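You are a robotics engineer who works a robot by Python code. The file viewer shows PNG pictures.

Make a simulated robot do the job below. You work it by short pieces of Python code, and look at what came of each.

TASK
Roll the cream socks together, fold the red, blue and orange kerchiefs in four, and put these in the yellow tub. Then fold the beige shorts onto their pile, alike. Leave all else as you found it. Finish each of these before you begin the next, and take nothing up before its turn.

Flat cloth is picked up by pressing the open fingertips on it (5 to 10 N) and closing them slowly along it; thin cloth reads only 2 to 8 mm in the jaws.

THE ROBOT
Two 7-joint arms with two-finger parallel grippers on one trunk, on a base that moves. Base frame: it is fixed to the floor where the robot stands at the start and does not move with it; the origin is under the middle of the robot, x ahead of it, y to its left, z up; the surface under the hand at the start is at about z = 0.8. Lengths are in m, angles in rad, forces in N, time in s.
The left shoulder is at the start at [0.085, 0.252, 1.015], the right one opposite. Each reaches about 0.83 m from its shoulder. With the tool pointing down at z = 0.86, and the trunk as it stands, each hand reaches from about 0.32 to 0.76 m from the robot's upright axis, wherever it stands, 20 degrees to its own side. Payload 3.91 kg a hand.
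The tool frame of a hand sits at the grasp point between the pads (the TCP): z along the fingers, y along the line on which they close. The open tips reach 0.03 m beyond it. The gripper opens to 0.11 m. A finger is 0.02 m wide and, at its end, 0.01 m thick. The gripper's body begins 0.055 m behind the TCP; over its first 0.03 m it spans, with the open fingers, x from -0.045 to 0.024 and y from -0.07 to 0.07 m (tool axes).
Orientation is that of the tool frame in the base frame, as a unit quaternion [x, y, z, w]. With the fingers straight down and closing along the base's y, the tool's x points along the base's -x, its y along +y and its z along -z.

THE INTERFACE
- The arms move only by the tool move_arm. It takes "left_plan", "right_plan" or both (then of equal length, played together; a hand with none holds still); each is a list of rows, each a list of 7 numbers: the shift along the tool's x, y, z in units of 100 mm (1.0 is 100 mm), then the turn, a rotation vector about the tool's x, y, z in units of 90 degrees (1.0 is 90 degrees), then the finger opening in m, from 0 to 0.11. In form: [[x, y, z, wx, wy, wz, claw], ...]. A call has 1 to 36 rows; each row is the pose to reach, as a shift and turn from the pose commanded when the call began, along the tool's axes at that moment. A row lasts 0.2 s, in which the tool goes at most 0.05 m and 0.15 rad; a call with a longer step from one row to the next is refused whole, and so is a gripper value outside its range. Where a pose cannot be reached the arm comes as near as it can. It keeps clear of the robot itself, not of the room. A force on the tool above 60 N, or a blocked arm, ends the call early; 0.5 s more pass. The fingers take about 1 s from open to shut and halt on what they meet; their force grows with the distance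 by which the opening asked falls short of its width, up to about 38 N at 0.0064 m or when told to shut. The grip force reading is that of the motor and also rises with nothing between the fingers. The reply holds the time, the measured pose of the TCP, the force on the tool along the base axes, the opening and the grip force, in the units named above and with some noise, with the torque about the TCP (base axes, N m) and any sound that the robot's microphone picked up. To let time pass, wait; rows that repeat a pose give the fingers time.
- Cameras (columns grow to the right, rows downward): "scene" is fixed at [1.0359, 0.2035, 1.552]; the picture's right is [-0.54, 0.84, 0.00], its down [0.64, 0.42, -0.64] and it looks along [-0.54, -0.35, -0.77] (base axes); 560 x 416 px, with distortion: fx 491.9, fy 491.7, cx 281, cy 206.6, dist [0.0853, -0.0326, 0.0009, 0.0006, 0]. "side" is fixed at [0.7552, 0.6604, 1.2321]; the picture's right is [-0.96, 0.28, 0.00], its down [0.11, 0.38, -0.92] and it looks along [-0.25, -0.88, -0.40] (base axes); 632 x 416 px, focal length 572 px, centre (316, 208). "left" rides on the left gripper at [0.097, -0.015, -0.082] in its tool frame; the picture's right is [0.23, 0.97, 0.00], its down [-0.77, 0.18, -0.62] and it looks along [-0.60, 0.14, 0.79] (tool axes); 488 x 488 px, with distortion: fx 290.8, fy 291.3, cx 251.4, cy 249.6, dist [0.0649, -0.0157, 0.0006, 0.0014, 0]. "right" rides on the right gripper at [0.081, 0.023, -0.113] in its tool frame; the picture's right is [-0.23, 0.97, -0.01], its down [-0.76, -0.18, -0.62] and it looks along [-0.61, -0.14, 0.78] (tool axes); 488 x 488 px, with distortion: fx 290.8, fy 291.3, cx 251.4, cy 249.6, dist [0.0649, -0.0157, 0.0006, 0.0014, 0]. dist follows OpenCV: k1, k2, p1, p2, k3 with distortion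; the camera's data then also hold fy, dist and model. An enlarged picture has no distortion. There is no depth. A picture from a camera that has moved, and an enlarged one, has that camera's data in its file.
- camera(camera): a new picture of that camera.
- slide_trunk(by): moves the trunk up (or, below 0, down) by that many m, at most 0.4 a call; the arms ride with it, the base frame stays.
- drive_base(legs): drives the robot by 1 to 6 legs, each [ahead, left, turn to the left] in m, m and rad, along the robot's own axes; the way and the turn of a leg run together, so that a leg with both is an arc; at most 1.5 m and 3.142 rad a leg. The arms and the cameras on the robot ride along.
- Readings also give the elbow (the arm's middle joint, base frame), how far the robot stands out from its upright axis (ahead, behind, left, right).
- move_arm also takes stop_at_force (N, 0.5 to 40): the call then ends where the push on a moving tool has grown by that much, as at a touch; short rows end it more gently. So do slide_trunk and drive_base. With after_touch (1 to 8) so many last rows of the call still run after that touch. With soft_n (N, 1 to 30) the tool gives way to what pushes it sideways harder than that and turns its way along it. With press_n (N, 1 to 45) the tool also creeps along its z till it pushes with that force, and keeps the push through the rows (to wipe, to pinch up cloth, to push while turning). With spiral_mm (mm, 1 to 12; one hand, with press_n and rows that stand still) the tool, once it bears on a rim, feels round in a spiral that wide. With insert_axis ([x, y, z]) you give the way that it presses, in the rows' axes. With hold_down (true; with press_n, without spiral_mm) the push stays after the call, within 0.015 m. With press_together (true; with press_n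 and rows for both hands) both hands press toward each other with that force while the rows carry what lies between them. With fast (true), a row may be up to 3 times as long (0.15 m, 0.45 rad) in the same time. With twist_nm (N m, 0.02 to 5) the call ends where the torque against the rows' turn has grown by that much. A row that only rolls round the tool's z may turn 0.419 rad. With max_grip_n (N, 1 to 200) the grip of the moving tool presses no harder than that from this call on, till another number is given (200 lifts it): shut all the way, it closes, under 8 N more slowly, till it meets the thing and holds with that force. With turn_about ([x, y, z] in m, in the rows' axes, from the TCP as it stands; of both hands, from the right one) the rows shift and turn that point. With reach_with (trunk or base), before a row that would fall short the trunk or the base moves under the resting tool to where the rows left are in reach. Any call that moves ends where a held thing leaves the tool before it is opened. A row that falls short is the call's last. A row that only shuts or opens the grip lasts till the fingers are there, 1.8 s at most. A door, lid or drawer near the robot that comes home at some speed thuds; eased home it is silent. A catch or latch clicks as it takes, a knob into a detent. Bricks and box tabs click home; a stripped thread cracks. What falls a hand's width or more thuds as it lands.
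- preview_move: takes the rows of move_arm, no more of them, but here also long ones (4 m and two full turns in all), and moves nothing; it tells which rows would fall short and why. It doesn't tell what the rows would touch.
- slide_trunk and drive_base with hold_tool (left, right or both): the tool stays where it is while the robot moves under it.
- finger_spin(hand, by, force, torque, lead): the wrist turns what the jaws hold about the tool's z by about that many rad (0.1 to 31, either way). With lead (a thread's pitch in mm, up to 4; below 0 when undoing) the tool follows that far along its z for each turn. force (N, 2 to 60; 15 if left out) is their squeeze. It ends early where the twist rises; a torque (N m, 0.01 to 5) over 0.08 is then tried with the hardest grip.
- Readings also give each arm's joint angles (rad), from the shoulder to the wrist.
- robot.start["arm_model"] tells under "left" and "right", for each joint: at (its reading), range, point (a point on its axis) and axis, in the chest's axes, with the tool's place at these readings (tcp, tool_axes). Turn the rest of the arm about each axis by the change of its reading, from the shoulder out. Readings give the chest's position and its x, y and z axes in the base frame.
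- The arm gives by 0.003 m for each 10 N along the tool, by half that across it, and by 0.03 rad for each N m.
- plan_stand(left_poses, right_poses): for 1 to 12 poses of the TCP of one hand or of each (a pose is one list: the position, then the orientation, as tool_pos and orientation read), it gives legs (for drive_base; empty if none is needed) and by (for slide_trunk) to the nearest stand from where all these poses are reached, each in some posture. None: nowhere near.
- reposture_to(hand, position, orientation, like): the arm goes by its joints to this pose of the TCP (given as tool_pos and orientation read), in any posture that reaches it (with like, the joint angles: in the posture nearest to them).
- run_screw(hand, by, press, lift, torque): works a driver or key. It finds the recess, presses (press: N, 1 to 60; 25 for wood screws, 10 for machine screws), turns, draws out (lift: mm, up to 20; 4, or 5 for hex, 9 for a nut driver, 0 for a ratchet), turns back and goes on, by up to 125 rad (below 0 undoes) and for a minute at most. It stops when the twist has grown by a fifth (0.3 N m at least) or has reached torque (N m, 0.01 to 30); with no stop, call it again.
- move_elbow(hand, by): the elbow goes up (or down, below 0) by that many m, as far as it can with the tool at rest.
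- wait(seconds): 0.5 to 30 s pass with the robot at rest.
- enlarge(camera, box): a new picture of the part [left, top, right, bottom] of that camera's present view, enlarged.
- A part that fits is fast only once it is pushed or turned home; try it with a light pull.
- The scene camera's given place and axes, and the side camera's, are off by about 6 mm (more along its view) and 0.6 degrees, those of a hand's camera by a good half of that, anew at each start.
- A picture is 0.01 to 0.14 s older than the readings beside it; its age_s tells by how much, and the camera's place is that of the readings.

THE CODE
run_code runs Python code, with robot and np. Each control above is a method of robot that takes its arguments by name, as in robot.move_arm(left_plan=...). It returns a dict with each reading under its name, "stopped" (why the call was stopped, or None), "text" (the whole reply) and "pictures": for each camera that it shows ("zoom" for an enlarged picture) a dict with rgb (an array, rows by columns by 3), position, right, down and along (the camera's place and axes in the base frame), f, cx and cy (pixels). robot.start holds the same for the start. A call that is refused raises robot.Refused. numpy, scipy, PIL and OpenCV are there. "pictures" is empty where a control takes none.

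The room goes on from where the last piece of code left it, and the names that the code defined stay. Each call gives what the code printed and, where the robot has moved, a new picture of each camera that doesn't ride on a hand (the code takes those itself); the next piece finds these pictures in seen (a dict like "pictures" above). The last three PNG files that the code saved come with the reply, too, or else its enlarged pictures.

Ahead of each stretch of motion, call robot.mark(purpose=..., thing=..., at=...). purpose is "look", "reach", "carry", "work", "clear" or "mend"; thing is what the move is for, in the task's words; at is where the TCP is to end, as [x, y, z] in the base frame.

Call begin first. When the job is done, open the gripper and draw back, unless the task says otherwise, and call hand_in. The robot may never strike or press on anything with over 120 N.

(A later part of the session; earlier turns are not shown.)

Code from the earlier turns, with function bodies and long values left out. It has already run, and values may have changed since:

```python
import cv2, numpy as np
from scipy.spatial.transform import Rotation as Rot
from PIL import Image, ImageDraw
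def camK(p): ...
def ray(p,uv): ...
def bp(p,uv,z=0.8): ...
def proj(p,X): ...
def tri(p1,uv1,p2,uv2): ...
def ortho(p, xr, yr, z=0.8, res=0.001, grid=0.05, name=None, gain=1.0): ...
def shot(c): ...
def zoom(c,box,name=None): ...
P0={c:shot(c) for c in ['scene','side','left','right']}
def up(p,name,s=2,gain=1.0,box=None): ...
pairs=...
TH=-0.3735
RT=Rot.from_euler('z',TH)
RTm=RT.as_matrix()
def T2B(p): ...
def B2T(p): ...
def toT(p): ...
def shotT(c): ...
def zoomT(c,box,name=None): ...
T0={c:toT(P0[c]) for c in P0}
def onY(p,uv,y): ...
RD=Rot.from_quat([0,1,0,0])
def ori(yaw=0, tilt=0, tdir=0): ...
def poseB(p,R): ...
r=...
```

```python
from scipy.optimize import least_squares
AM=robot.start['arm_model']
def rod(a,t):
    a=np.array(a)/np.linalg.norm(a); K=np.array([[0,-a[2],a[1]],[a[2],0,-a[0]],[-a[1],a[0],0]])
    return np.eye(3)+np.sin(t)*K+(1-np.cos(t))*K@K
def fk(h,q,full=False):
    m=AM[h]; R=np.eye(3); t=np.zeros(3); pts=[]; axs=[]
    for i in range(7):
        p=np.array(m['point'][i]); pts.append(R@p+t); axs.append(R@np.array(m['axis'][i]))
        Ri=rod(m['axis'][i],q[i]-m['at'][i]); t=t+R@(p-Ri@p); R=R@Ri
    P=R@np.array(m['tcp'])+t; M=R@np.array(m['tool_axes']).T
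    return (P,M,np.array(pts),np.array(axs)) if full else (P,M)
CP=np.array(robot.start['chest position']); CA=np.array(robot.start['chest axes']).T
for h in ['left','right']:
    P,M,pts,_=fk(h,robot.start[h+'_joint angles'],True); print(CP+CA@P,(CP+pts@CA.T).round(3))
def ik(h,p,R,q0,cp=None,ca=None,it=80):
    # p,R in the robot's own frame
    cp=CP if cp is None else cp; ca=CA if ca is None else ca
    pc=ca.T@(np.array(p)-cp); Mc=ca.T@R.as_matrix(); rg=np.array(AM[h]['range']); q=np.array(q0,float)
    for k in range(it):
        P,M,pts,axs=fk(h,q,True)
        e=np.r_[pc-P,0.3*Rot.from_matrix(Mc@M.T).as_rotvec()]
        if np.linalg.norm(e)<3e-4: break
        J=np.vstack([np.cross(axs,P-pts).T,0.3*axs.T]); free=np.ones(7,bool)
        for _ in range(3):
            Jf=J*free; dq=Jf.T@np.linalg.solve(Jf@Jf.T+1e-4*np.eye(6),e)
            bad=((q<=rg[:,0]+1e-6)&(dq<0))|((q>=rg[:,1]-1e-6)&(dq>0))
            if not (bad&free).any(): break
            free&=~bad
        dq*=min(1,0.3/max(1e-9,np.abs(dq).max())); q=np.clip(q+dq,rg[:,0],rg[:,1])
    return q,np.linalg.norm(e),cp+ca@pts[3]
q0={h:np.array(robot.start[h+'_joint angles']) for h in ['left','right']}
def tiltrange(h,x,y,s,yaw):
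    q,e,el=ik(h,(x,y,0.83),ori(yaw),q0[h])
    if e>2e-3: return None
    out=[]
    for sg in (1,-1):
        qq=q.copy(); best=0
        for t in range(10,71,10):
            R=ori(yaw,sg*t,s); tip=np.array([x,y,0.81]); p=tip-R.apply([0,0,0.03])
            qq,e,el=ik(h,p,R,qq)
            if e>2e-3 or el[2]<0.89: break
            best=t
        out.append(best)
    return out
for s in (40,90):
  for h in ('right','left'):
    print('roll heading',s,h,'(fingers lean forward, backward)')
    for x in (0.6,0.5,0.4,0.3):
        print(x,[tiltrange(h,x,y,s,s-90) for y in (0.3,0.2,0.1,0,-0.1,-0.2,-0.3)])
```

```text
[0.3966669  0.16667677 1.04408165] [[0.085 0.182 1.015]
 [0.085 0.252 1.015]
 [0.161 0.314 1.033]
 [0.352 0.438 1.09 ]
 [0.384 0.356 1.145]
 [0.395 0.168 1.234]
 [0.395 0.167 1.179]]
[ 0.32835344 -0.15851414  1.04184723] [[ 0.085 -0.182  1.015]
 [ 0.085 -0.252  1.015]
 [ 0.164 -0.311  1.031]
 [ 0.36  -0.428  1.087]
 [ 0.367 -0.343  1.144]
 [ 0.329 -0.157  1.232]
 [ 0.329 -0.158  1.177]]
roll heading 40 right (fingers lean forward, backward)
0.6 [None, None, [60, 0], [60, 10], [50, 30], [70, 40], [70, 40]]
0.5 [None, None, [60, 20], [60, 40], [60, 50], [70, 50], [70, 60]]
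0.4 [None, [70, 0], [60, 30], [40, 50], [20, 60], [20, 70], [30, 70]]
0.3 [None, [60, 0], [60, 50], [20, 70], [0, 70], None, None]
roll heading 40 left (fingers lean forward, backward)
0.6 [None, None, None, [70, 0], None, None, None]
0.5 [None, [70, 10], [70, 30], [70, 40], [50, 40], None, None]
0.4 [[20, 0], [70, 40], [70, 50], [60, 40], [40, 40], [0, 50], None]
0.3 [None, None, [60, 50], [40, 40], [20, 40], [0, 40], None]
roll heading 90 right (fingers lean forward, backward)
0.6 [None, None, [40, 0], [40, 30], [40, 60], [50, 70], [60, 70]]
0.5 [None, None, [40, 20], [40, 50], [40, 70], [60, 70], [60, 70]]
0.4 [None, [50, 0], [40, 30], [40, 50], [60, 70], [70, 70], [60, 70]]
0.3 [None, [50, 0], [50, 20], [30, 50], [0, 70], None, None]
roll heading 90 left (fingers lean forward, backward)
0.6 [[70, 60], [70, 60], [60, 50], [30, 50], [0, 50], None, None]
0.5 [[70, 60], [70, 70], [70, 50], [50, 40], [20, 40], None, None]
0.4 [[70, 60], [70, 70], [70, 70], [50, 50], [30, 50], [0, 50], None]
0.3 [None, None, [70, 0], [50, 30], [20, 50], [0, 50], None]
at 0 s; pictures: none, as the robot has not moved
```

```python
from scipy.interpolate import PchipInterpolator
from scipy.spatial.transform import Slerp
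S=dict(robot.start); OPEN={'left':0.11,'right':0.11}
def upd(r):
    for k,v in r.items():
        if k not in('pictures',): S[k]=v
    return r
def cur(h): return B2T(S[h+'_tool_pos']), RT.inv()*Rot.from_quat(S[h+'_orientation'])
def basepose():
    x,y,a=S['robot x, y, heading']; p=B2T([x,y,0]); return p[0],p[1],a-TH
def status(r=None):
    if r is not None and r.get('stopped'): print('STOPPED:',r['stopped'])
    if r is not None:
        for k in r:
            if any(w in k for w in('short','sound','heard','note','left the')): print(k,':',r[k])
    for h in('left','right'):
        p,R=cur(h); z=R.apply([0,0,1]); y=R.apply([0,1,0])
        print(h,'p',p.round(4),'z',z.round(2),'yaw',round(np.degrees(np.arctan2(y[1],y[0]))-90,1),'open',S[h+'_opening'],'grip',S[h+'_gripper_force'],'F',B2T(S[h+'_ft_force']).round(1),'elb',B2T(S[h+'_elbow']).round(2))
    print('t',S['time'],'base',np.round(basepose(),3))
def mark(purpose,thing,at): robot.mark(purpose=purpose,thing=thing,at=[float(x) for x in T2B(at)])
def torows(h,poses):
    p0,R0=cur(h); out=[]
    for p,R,o in poses:
        out.append([float(x) for x in np.r_[R0.inv().apply(np.array(p)-p0)*10,(R0.inv()*R).as_rotvec()/(np.pi/2),np.clip(o,0,0.11)]])
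    return out
def sample(keys,v=0.04,w=0.12,ease=True,nmin=2,dopen=0.025):
    # keys: {hand:[(p,R,open),...]} equal length; None keeps the former value; v may be a list per stretch
    K={}
    for h,ks in keys.items():
        p,R=cur(h); L=[(p,R,OPEN[h])]
        for k in ks: L.append(tuple(L[-1][i] if k[i] is None else (np.array(k[i],float) if i==0 else k[i]) for i in range(3)))
        K[h]=L
    n=len(next(iter(K.values()))); vs=list(v) if np.ndim(v) else [v]*(n-1); s=[0]
    for i in range(1,n):
        c=max(max(np.linalg.norm(L[i][0]-L[i-1][0])/vs[i-1],(L[i-1][1].inv()*L[i][1]).magnitude()/w,abs(L[i][2]-L[i-1][2])/dopen) for L in K.values())
        s.append(s[-1]+max(c,0.3))
    s=np.array(s); N=max(nmin,int(np.ceil(s[-1]+(1.5 if ease else 0))))
    while True:
        sp=np.ones(N)
        if ease and N>=4: sp[0]=0.55; sp[-1]=0.35; sp[-2]=0.75
        t=np.minimum(np.cumsum(sp)/sp.sum()*s[-1],s[-1]); out={}; ok=True
        for h,L in K.items():
            P=PchipInterpolator(s,np.array([k[0] for k in L]))(t); Rr=Slerp(s,Rot.concatenate([k[1] for k in L]))(t); O=np.interp(t,s,[k[2] for k in L])
            out[h]=[(P[i],Rr[i],O[i]) for i in range(N)]
            Q=[L[0]]+out[h]
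            for a,b in zip(Q[:-1],Q[1:]):
                if np.linalg.norm(a[0]-b[0])>0.048 or (a[1].inv()*b[1]).magnitude()>0.143: ok=False
        if ok: return out
        N+=1
def run(poses,quiet=False,**kw):
    N=len(next(iter(poses.values()))); nch=int(np.ceil(N/36)); sz=int(np.ceil(N/nch))
    for i in range(0,N,sz):
        r=upd(robot.move_arm(**{h+'_plan':torows(h,ps[i:i+sz]) for h,ps in poses.items()},**kw))
        for h,ps in poses.items(): OPEN[h]=float(ps[i:i+sz][-1][2])
        if r['stopped']: break
    if not quiet or r['stopped']: status(r)
    return r
def prev(poses):
    N=len(next(iter(poses.values()))); idx=np.unique(np.linspace(0,N-1,min(N,36)).round().astype(int))
    t=robot.preview_move(**{h+'_plan':torows(h,[ps[i] for i in idx]) for h,ps in poses.items()})['text']
    print(N,'rows; preview:',t); return 'fall short' not in t
def go(left=None,right=None,v=0.04,w=0.12,ease=True,dry=False,force=False,quiet=False,dopen=0.025,**kw):
    ps=sample({h:k for h,k in(('left',left),('right',right)) if k is not None},v,w,ease,dopen=dopen)
    ok=prev(ps)
    if dry: return ok
    if not ok and not force: raise RuntimeError('would fall short')
    return run(ps,quiet=quiet,**kw)
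def still(hs,opens,**kw):
    plans={h+'_plan':[[0,0,0,0,0,0,float(o)] for o in (opens[h] if isinstance(opens,dict) else opens)] for h in hs}
    r=upd(robot.move_arm(**plans,**kw))
    for h in hs: OPEN[h]=plans[h+'_plan'][-1][6]
    status(r); return r
def drive(u,v,head=0.0,**kw):
    bu,bv,a=basepose(); th=head-a; d=np.array([[np.cos(a),np.sin(a)],[-np.sin(a),np.cos(a)]])@np.array([u-bu,v-bv])
    if abs(th)>1e-4: d=np.linalg.solve(np.array([[np.sin(th),-(1-np.cos(th))],[1-np.cos(th),np.sin(th)]])/th,d)
    r=upd(robot.drive_base(legs=[[float(d[0]),float(d[1]),float(th)]],**kw)); status(r); return r
print(ik('left',(0.707,0.125,0.83),ori(-6),q0['left']),ik('left',(0.707,0.175,0.83),ori(-6),q0['left']),ik('right',(0.52,-0.10,0.83),ori(-65),q0['right']))
mark('reach','cream sock',(0.917,0.17,0.835))
r=drive(0.215,0.02); print(r['text'])
```

```text
(array([ 2.13701829,  0.03591501, -1.36251829,  0.50463926, -1.77282999,
        1.63225584, -2.78817373]), np.float64(0.0001862551967716657), array([0.41847596, 0.23444719, 1.00704716])) (array([ 2.12007606,  0.17402301, -1.34521394,  0.63422036, -1.77955195,
        1.64966241, -2.80092573]), np.float64(2.8545697192889875e-05), array([0.41752768, 0.28065387, 1.00195227])) (array([ 2.04580732,  0.47519742, -1.38293164,  1.73151128, -1.6693987 ,
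        1.71328545, -0.7692936 ]), np.float64(0.0002102165147142141), array([ 0.39226561, -0.37810979,  0.97934156]))
left p [0.6128 0.1932 1.044 ] z [ 0.01 -0.   -1.  ] yaw 0.1 open 0.11 grip 0.0 F [ 0.3 -0.1 -0.3] elb [0.57 0.46 1.09]
right p [ 0.5464 -0.1326  1.0419] z [-0.   -0.01 -1.  ] yaw 0.4 open 0.11 grip 0.1 F [-0.2  0.3  0.3] elb [ 0.58 -0.4   1.09]
t 2.2 base [0.215 0.025 0.005]
time: 2.2
left_tool_pos: [0.641, -0.0437, 1.044]
left_orientation: [0.185, 0.983, -0.003, 0.004]
left_ft_force: [0.2, -0.2, -0.3]
left_wrist_torque: [0.02, 0.02, 0.0]
left_opening: 0.11
left_gripper_force: 0.0
left_joint angles: [2.405, 0.67, -1.101, 2.032, -1.112, 2.007, -1.637]
left_elbow: [0.6969, 0.225, 1.0899]
right_tool_pos: [0.4604, -0.3228, 1.0419]
right_orientation: [0.182, 0.983, -0.003, -0.001]
right_ft_force: [-0.1, 0.4, 0.3]
right_wrist_torque: [-0.04, -0.01, 0.0]
right_opening: 0.11
right_gripper_force: 0.1
right_joint angles: [2.377, 0.63, -0.974, 2.218, -0.963, 2.011, -1.367]
right_elbow: [0.3928, -0.5859, 1.0871]
trunk travel left (down, up): [-0.275, 0.239]
robot x, y, heading: [0.2087, -0.0554, -0.369]
stands out: [0.45, 0.32, 0.51, 0.5]
chest position: [0.2748, -0.0817, 1.0268]
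chest axes: [[0.7655, -0.2947, -0.572], [0.3592, 0.9333, -0.0001], [0.5339, -0.2054, 0.8202]]
at 2 s; pictures: scene, side
```

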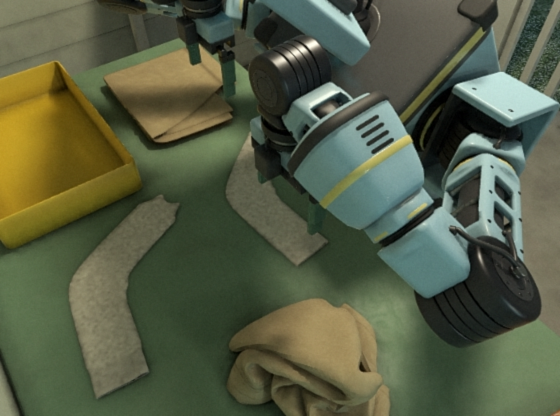

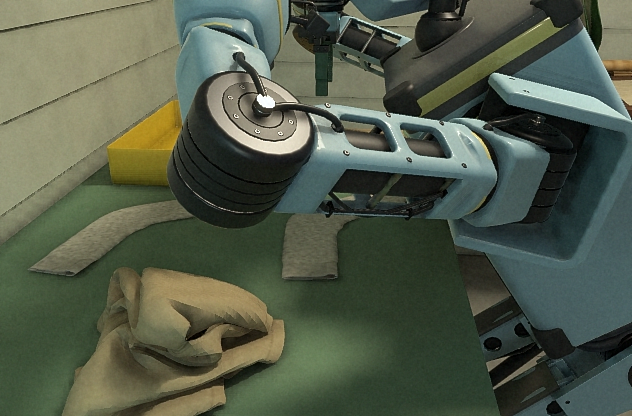

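```python
T1={c:shotT(c) for c in ['left','right']}
a=ortho(T1['left'],(0.3,1.05),(-0.25,0.6),z=0.805,name='a.png')
b=ortho(T1['right'],(0.3,1.05),(-0.65,0.3),z=0.805,name='b.png')
up(T1['right'],'c.png')
```

```text
at 2 s; pictures: a.png, b.png, c.png
```

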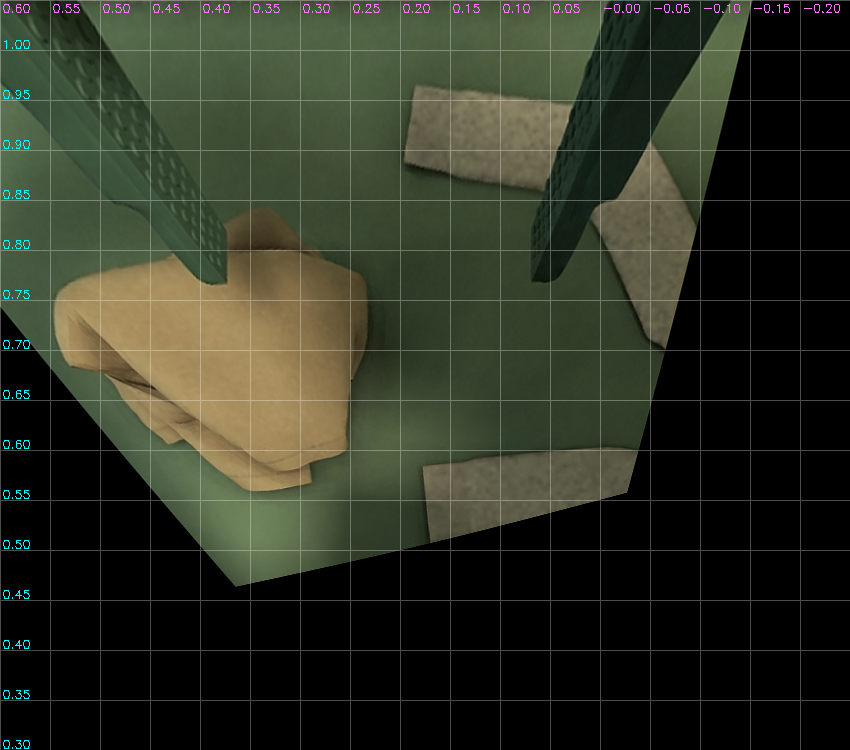

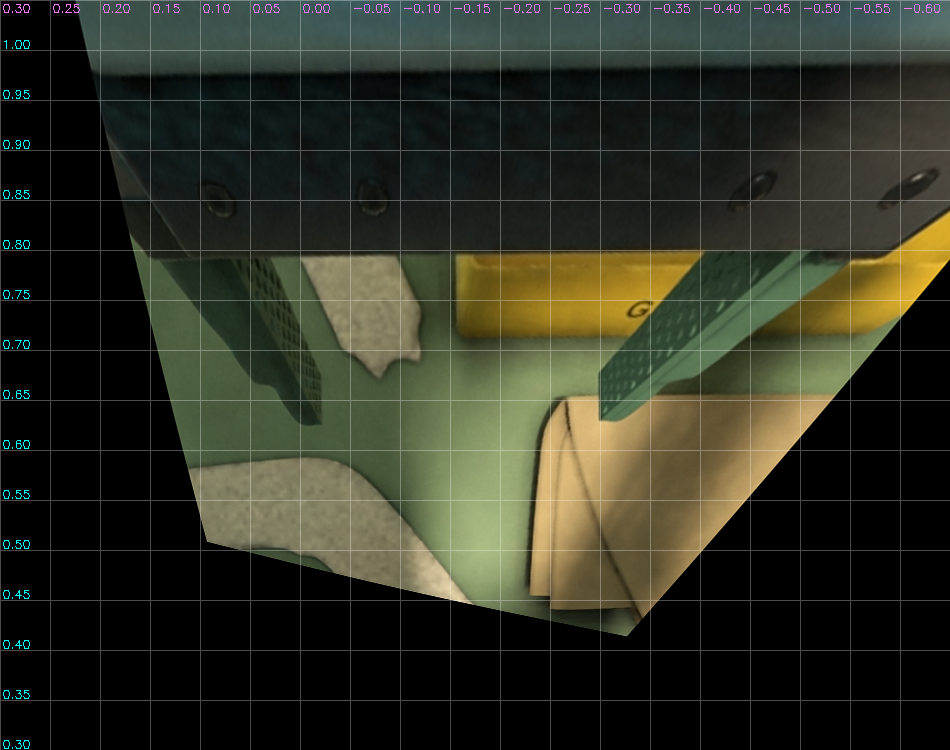

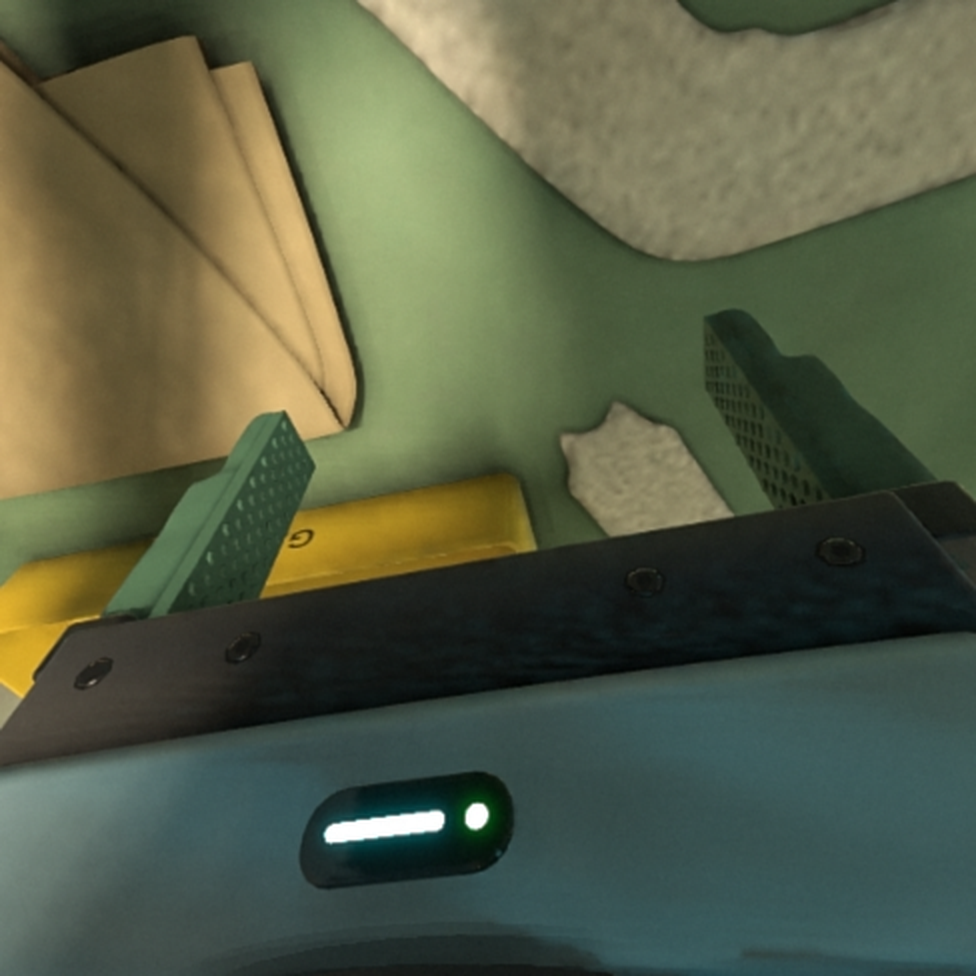

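```python
gL=np.array([0.920,0.155]); gR=np.array([0.724,-0.077])
mark('reach','cream sock',(*gL,0.835))
go(left=[((0.885,0.158,0.90),ori(-7.5),0.04),((*gL,0.848),None,None)],right=[((0.715,-0.080,0.90),ori(-65),0.04),((*gR,0.848),None,None)],v=[0.045,0.025])
T2={c:shotT(c) for c in ['left','right']}
def two(ps,name,gain=1.0,s=1.5):
    ims=[cv2.resize(np.clip(p['rgb'].astype(float)*gain,0,255).astype(np.uint8),None,fx=s,fy=s,interpolation=cv2.INTER_CUBIC) for p in ps]
    H=max(i.shape[0] for i in ims); Image.fromarray(np.hstack([np.pad(i,((0,H-i.shape[0]),(0,4),(0,0))) for i in ims])).save(name)
two([T2['left'],T2['right']],'a.png')
```

```text
14 rows; preview: every row is in reach
left p [0.92   0.1547 0.8474] z [-0.  0. -1.] yaw -7.4 open 0.04 grip 0.0 F [ 0.4 -0.2  0.1] elb [0.64 0.27 1.03]
right p [ 0.7243 -0.0769  0.8474] z [-0.01  0.   -1.  ] yaw -64.8 open 0.04 grip 0.1 F [ 3.6 -0.4 -2.3] elb [ 0.61 -0.36  1.04]
t 5.3 base [0.215 0.025 0.005]
at 5 s; pictures: scene, side, a.png
```

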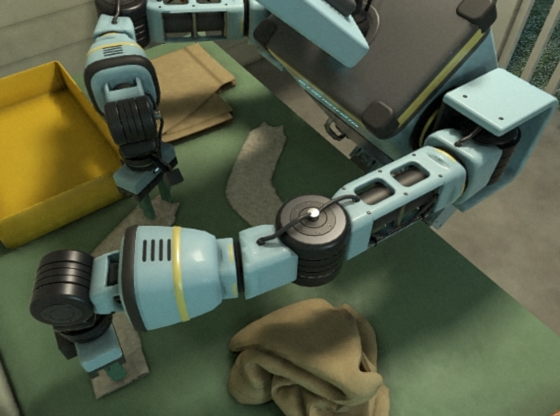

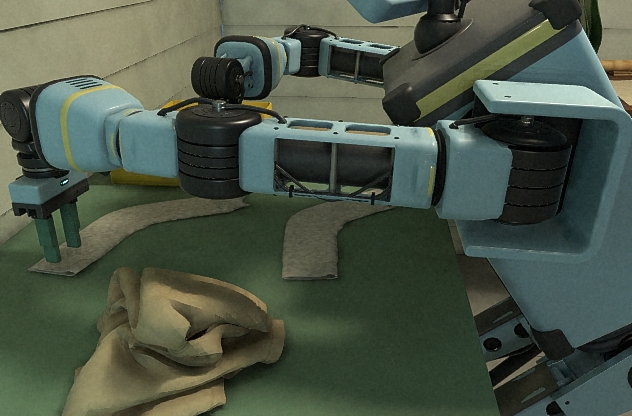

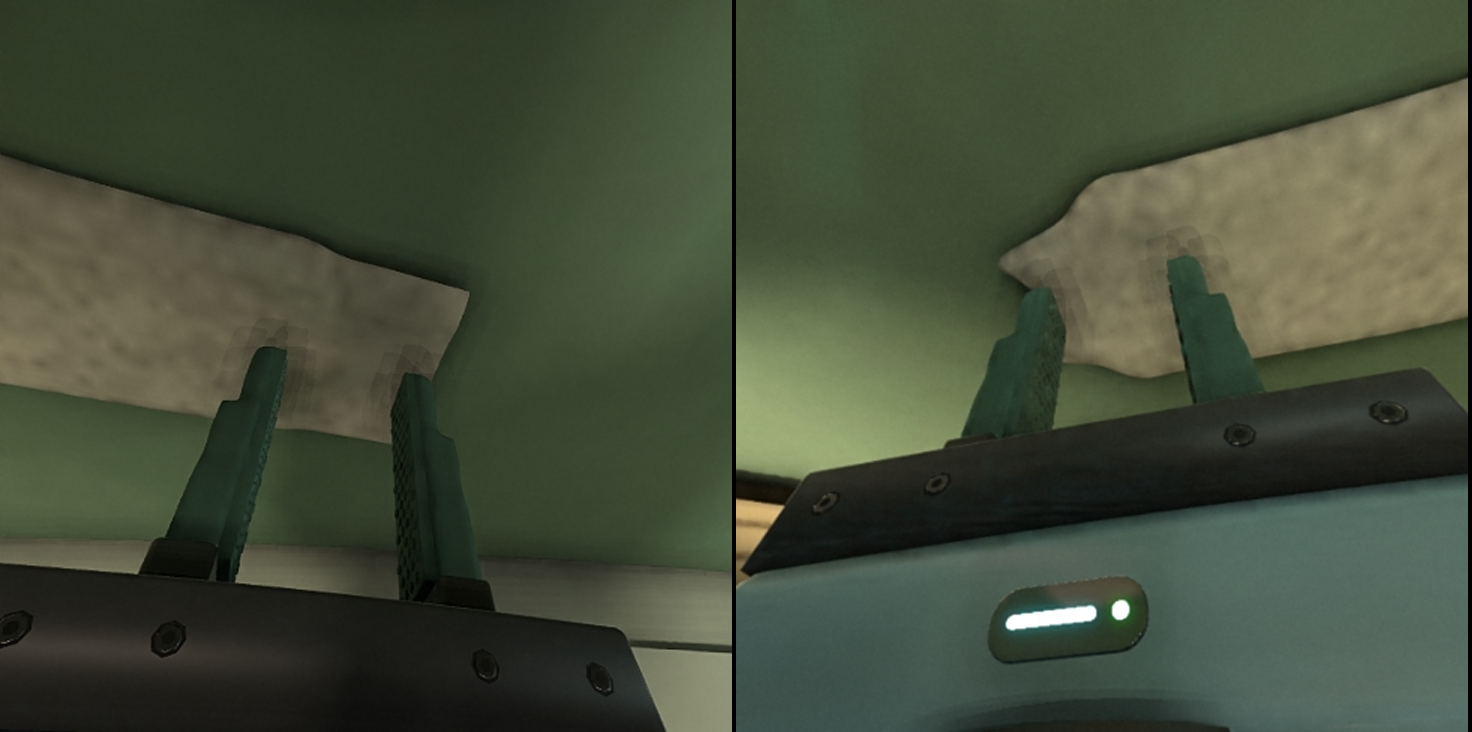

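```python
r=still(['left','right'],[0.04]*6,press_n=6); print(r['text'][:900])
```

```text
left p [0.9198 0.155  0.8345] z [-0. -0. -1.] yaw -7.4 open 0.04 grip 0.0 F [ 1.  -0.1  3.8] elb [0.64 0.27 1.02]
right p [ 0.7243 -0.0762  0.8305] z [-0.  0. -1.] yaw -64.8 open 0.04 grip 0.1 F [ 3.3 -1.4  3.9] elb [ 0.61 -0.36  1.03]
t 6.9 base [0.215 0.025 0.005]
time: 6.9
left_tool_pos: [0.9129, -0.1913, 0.8345]
left_orientation: [0.249, 0.969, 0.0, -0.001]
left_ft_force: [0.9, -0.5, 3.8]
left_mean force: [0.38, -0.26, 0.55]
left_wrist_torque: [0.02, -0.01, 0.0]
left_opening: 0.04
left_gripper_force: 0.0
left_joint angles: [2.204, 0.077, -1.587, 0.574, -1.546, 1.583, -2.779]
left_elbow: [0.692, 0.0231, 1.02]
right_tool_pos: [0.6466, -0.3352, 0.8305]
right_orientation: [0.683, 0.73, 0.001, -0.001]
right_ft_force: [2.6, -2.5, 3.9]
right_mean force: [3.37, -1.85, -1.16]
right_wrist_torque: [0.18, 0.39, 0.0]
right_opening: 0.04
right_gripper_force: 0.1
right_joint angles: [2.25, 0.511, -1.635, 1.792, -1.517, 1.525, -0.726]
right_elbow: [0.435, -0.56, 1.0319]
left joints allow a turn about the tool's z of: [0.175, -5.76]
right joints allow a turn about the tool's z of: [3.665, -2.269]
trunk travel left (down, up): [-0.275, 0.239]
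robot x, y, heading:
at 7 s; pictures: scene, side
```

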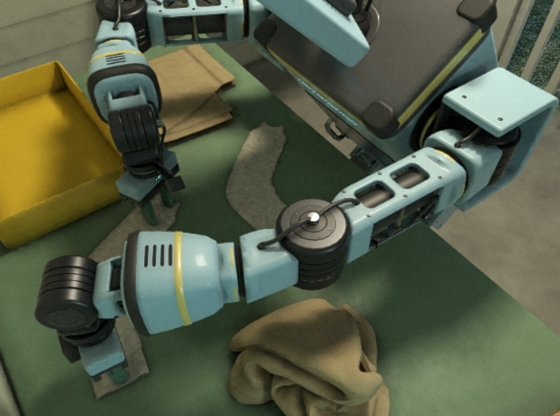

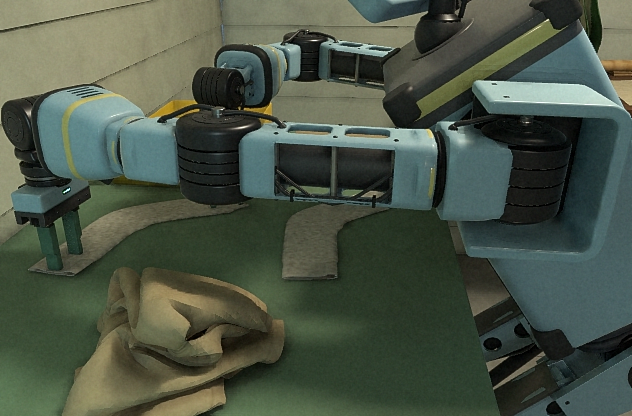

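```python
r=still(['left','right'],[0.04,0.036,0.031,0.026,0.021,0.016,0.011,0.006,0.0,0.0],press_n=7)
T2={c:shotT(c) for c in ['left','right']}
two([T2['left'],T2['right']],'a.png',gain=1.3)
```

```text
left p [0.9193 0.1548 0.8343] z [ 0.  0. -1.] yaw -7.6 open 0.0053 grip 5.8 F [ 0.2 -0.5  6.9] elb [0.64 0.28 1.02]
right p [ 0.7241 -0.0758  0.8304] z [ 0.    0.01 -1.  ] yaw -64.7 open 0.0032 grip 38.5 F [3.9 1.8 7.1] elb [ 0.61 -0.36  1.03]
t 14.0 base [0.215 0.025 0.005]
at 14 s; pictures: scene, side, a.png
```

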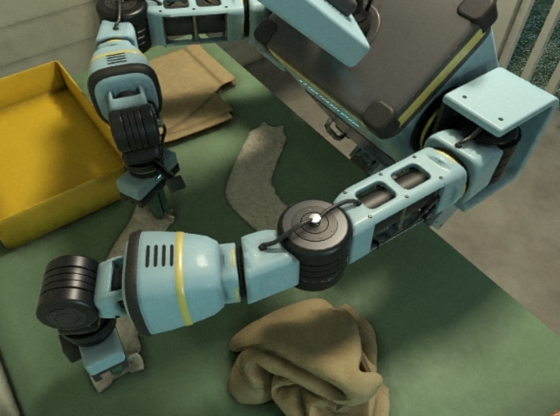

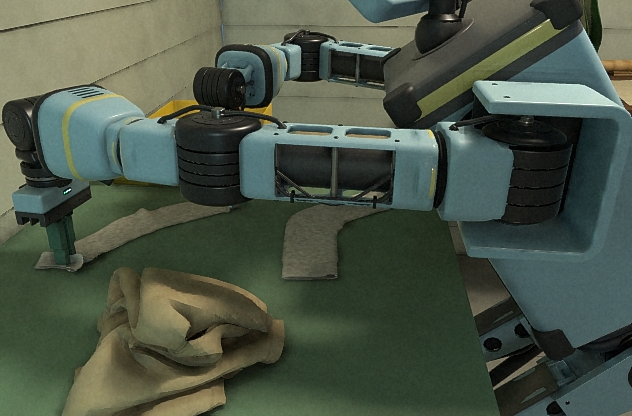

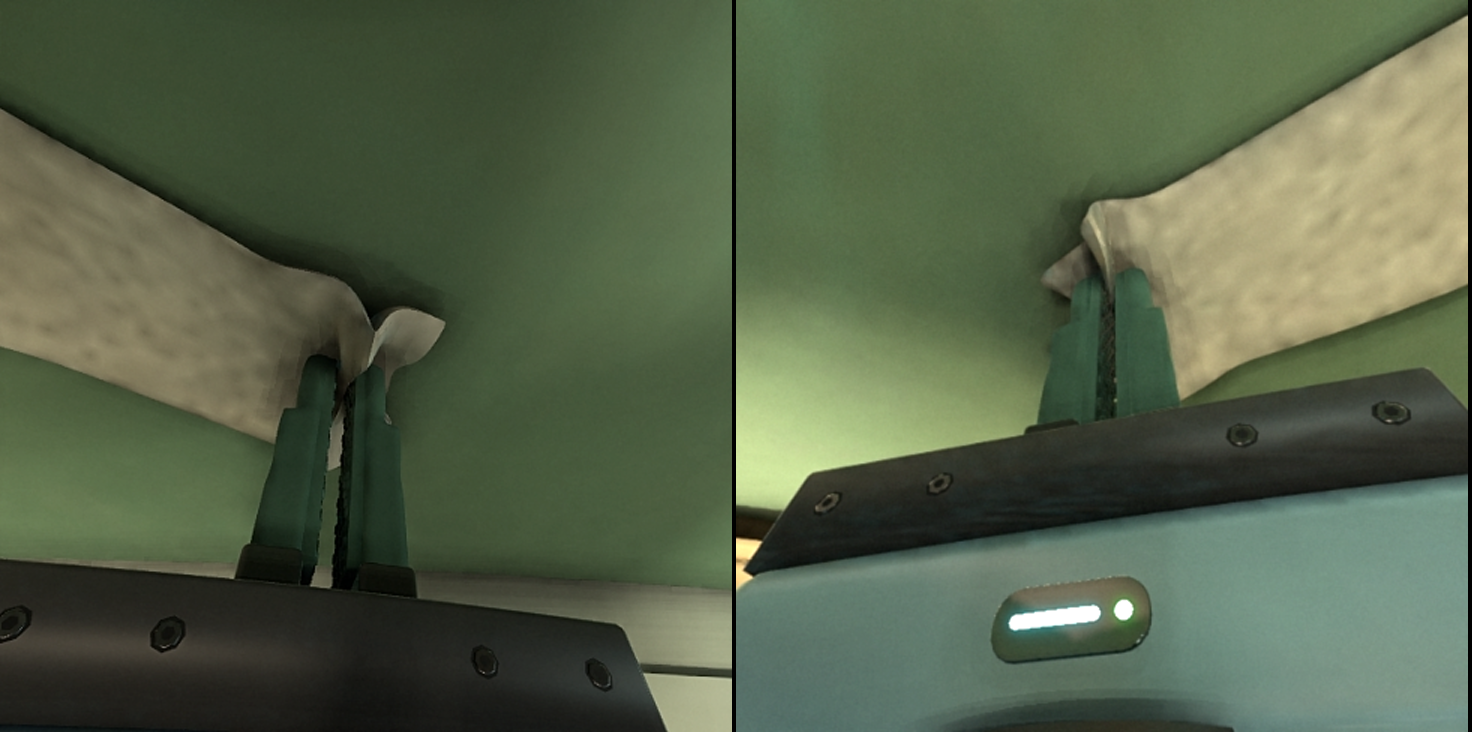

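```python
mark('carry','cream sock',(0.547,0.141,0.84))
go(left=[((0.913,0.149,0.875),None,0),((0.885,0.135,0.955),ori(0),0)],right=[((0.727,-0.073,0.872),None,0),((0.735,-0.105,0.952),ori(-57),0)],v=[0.02,0.03])
if S['left_opening']>0.0015 and S['right_opening']>0.0015 and not S['stopped']:
    drive(-0.025,0.03)
T2={c:shotT(c) for c in ['left','right']}
two([T2['left'],T2['right']],'a.png',gain=1.1)
```

```text
7 rows; preview: every row is in reach
left p [0.8864 0.1349 0.9512] z [-0. -0. -1.] yaw -0.2 open 0.005 grip 4.8 F [ 0.2  0.1 -0.6] elb [0.63 0.29 1.08]
right p [ 0.7357 -0.1057  0.9485] z [-0.01 -0.01 -1.  ] yaw -57.4 open 0.0032 grip 37.5 F [ 3.3  0.  -2.3] elb [ 0.6  -0.37  1.09]
t 15.8 base [0.215 0.025 0.005]
left p [0.6443 0.1401 0.9513] z [-0. -0. -1.] yaw -0.2 open 0.005 grip 4.5 F [ 0.3 -0.3 -0.3] elb [0.39 0.3  1.08]
right p [ 0.4934 -0.0997  0.9477] z [-0.01 -0.01 -1.  ] yaw -57.4 open 0.0032 grip 38.0 F [ 3.3 -0.2 -2.3] elb [ 0.36 -0.37  1.09]
t 18.3 base [-0.027  0.028  0.005]
at 18 s; pictures: scene, side, a.png
```

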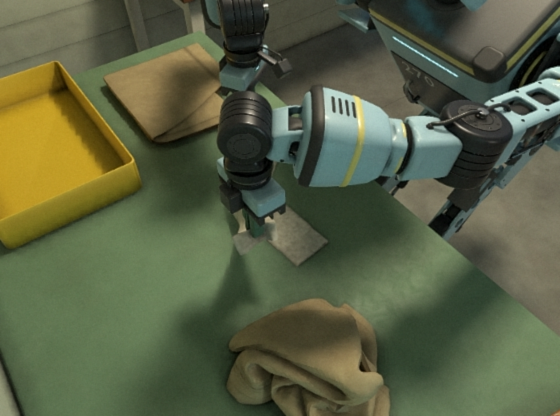

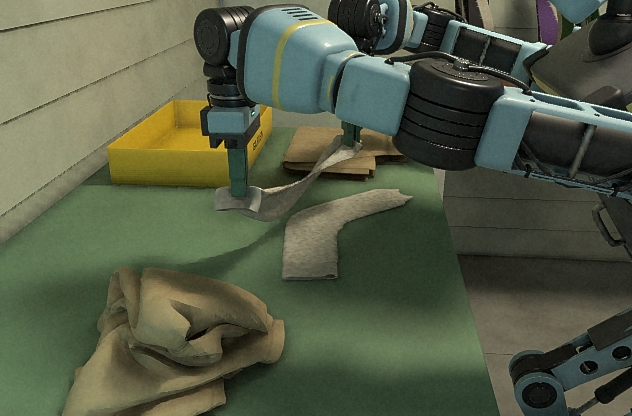

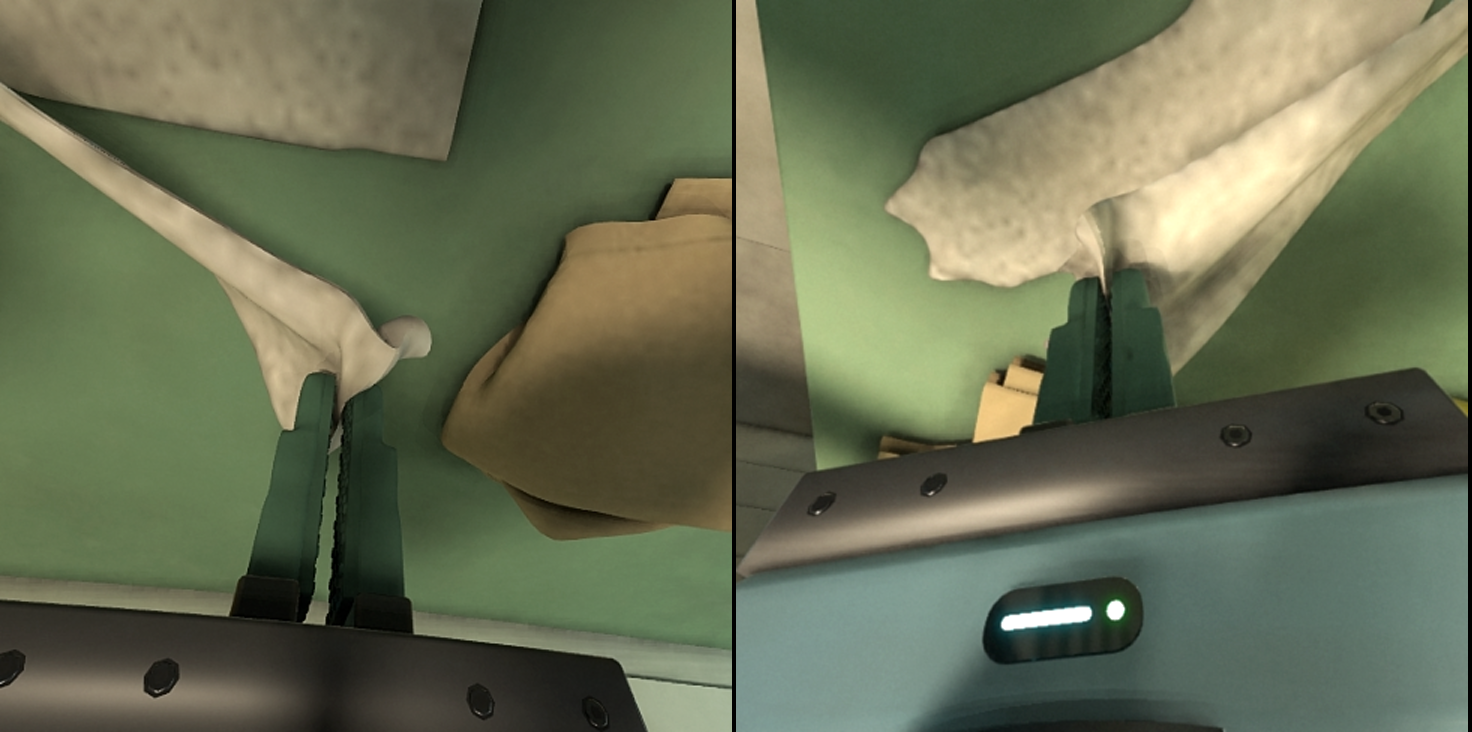

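```python
zs=zoomT('side',[190,110,430,290],'a.png')
ortho(T2['left'],(0.35,0.75),(-0.2,0.3),z=0.804,res=0.0007,name='b.png')
ortho(T2['right'],(0.3,0.7),(-0.25,0.25),z=0.802,res=0.0007,name='c.png')
```

```text
at 18 s; pictures: a.png, b.png, c.png
```

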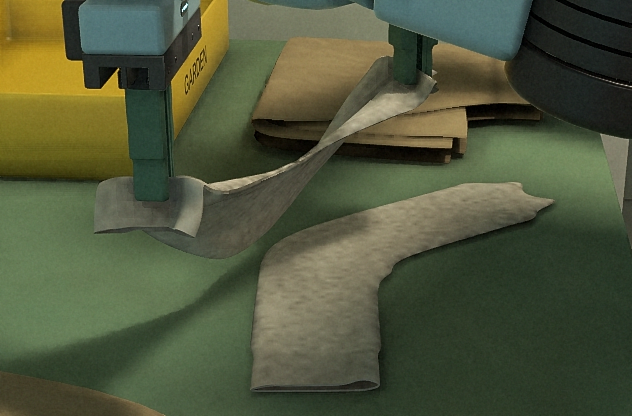

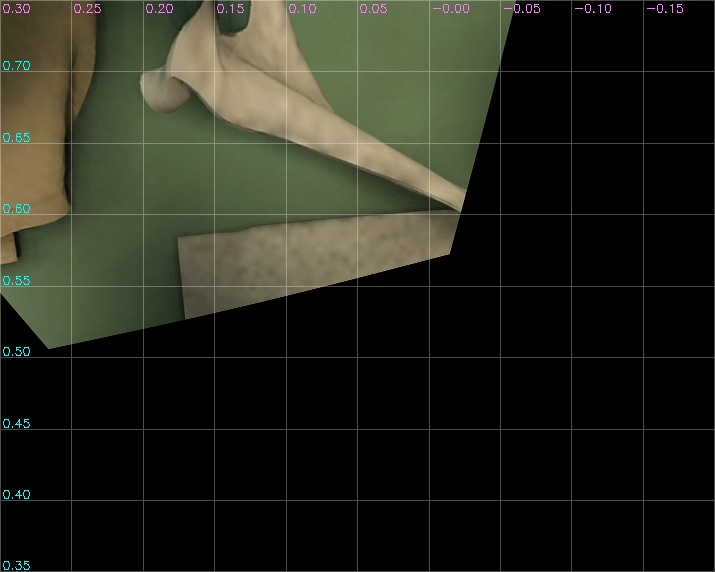

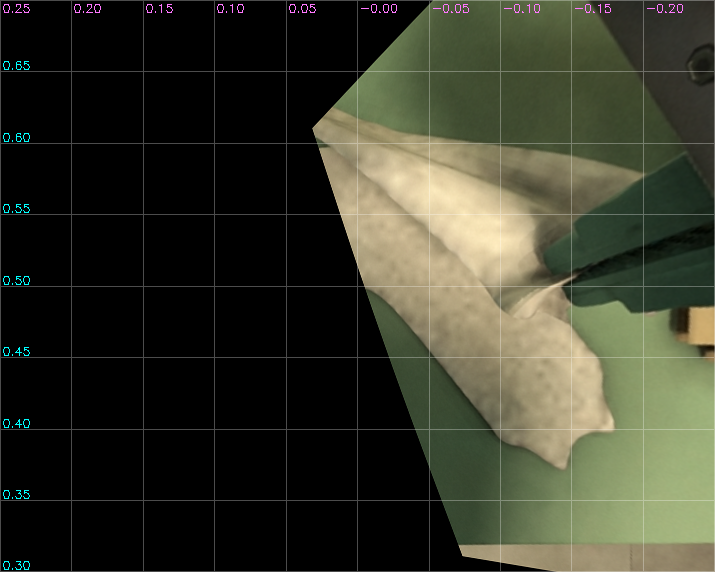

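```python
Lc=np.array([0.549,0.122]); Rc=np.array([0.438,-0.120]); n=np.array([0.91,-0.415])
def P3(xy,z): return np.array([xy[0],xy[1],z])
go(left=[(P3(Lc+0.07*n,0.918),ori(6.5),0),(P3(Lc+0.035*n,0.878),None,0),(P3(Lc,0.839),None,0)],
   right=[(P3(Rc+0.07*n,0.914),ori(-50),0),(P3(Rc+0.035*n,0.874),None,0),(P3(Rc,0.835),None,0)],v=[0.022,0.018,0.015])
zs=zoomT('side',[230,140,440,300],'a.png')
T2={c:shotT(c) for c in ['left','right']}
two([T2['left'],T2['right']],'b.png',gain=1.1)
```

```text
11 rows; preview: every row is in reach
left p [0.5491 0.1219 0.8388] z [ 0.  0. -1.] yaw 6.3 open 0.005 grip 4.9 F [0.8 0.1 2.5] elb [0.38 0.38 1.02]
right p [ 0.438  -0.1204  0.8344] z [-0.  0. -1.] yaw -50.0 open 0.0032 grip 38.6 F [ 3.2 -0.2 -1.4] elb [ 0.34 -0.41  1.03]
t 21.1 base [-0.028  0.028  0.005]
at 21 s; pictures: scene, side, a.png, b.png
```

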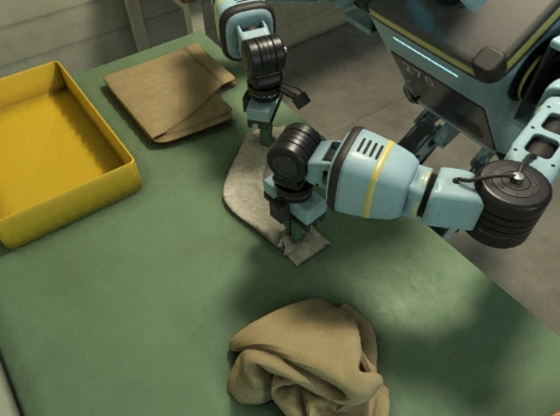

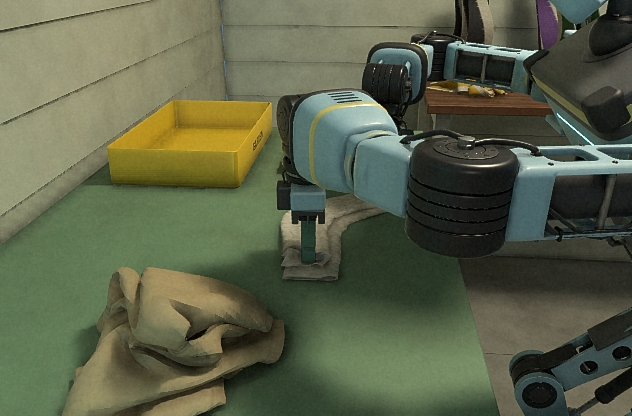

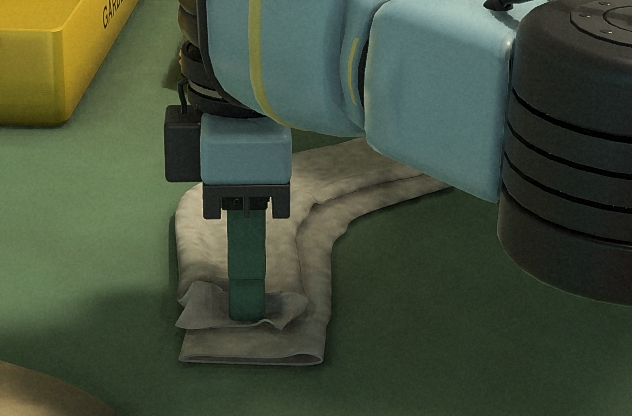

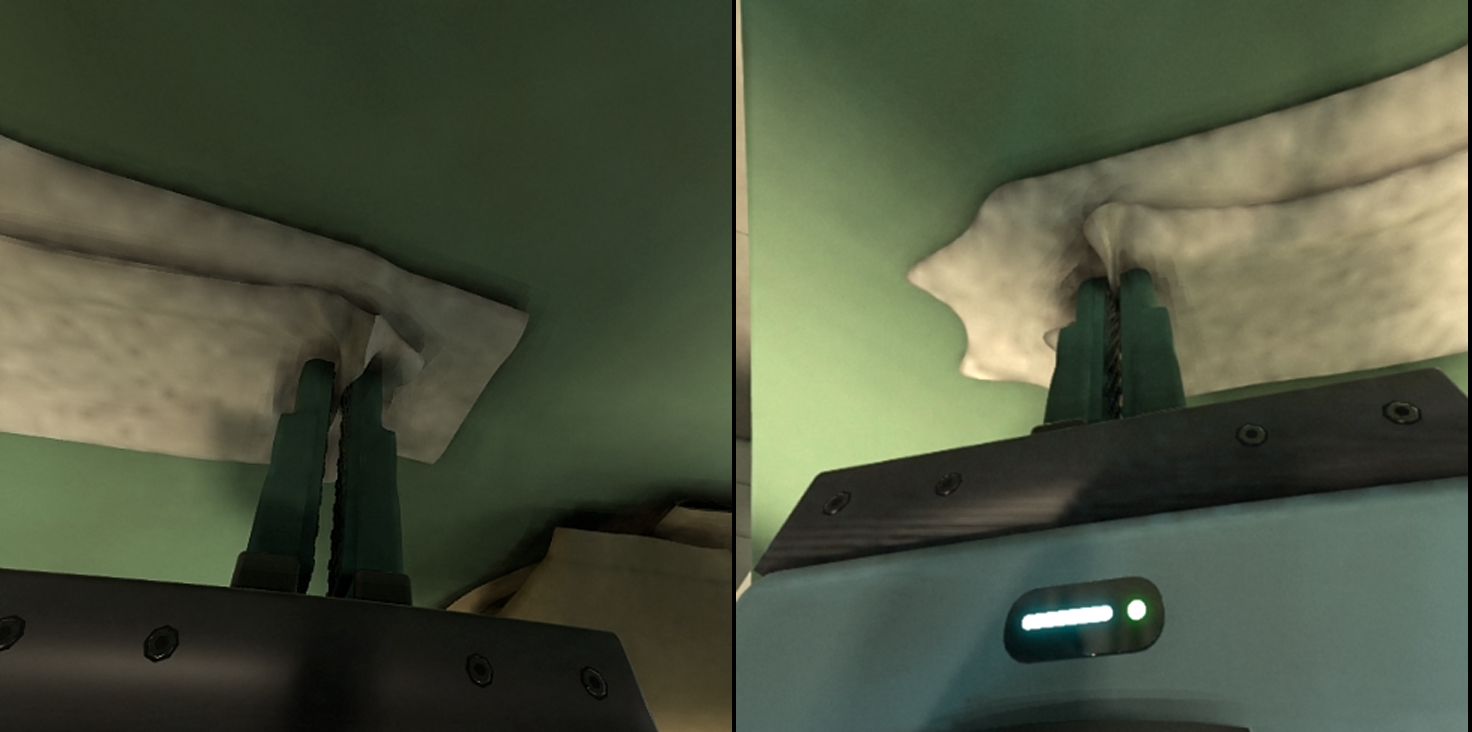

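```python
go(left=[((0.545,0.140,0.8385),None,0.04)],right=[((0.422,-0.131,0.8335),None,0.04)],dopen=0.008,ease=False)
mark('clear','cream socks',(0.50,0.22,0.97))
go(left=[((0.545,0.142,0.875),None,0.04),((0.47,0.25,1.0),ori(0),0.04)],right=[((0.422,-0.131,0.852),None,0.04),((0.420,-0.133,0.872),None,0.04)],v=[0.025,0.04])
zs=zoomT('side',[250,160,440,300],'a.png')
T2={c:shotT(c) for c in ['left','right','scene']}
two([T2['left'],T2['right']],'b.png',gain=1.1)
ortho(T2['scene'],(0.3,0.7),(-0.25,0.3),z=0.807,res=0.0007,name='c.png',gain=1.3)
```

```text
5 rows; preview: every row is in reach
left p [0.5445 0.1408 0.8387] z [ 0. -0. -1.] yaw 6.5 open 0.04 grip 0.2 F [ 0.5 -0.5  1.3] elb [0.37 0.4  1.02]
right p [ 0.4215 -0.1307  0.8338] z [-0.  0. -1.] yaw -50.2 open 0.0398 grip 0.4 F [ 3.1 -0.1 -1.2] elb [ 0.33 -0.42  1.03]
t 22.5 base [-0.028  0.028  0.005]
8 rows; preview: every row is in reach
left p [0.4703 0.2492 1.0004] z [-0.  0. -1.] yaw -0.0 open 0.04 grip 0.1 F [0.3 0.  0. ] elb [0.3  0.49 1.1 ]
right p [ 0.4201 -0.1329  0.8723] z [-0.  0. -1.] yaw -50.2 open 0.0398 grip 0.0 F [ 2.9 -0.2 -1.9] elb [ 0.32 -0.43  1.04]
t 24.6 base [-0.028  0.028  0.005]
at 25 s; pictures: scene, side, a.png, b.png, c.png
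```

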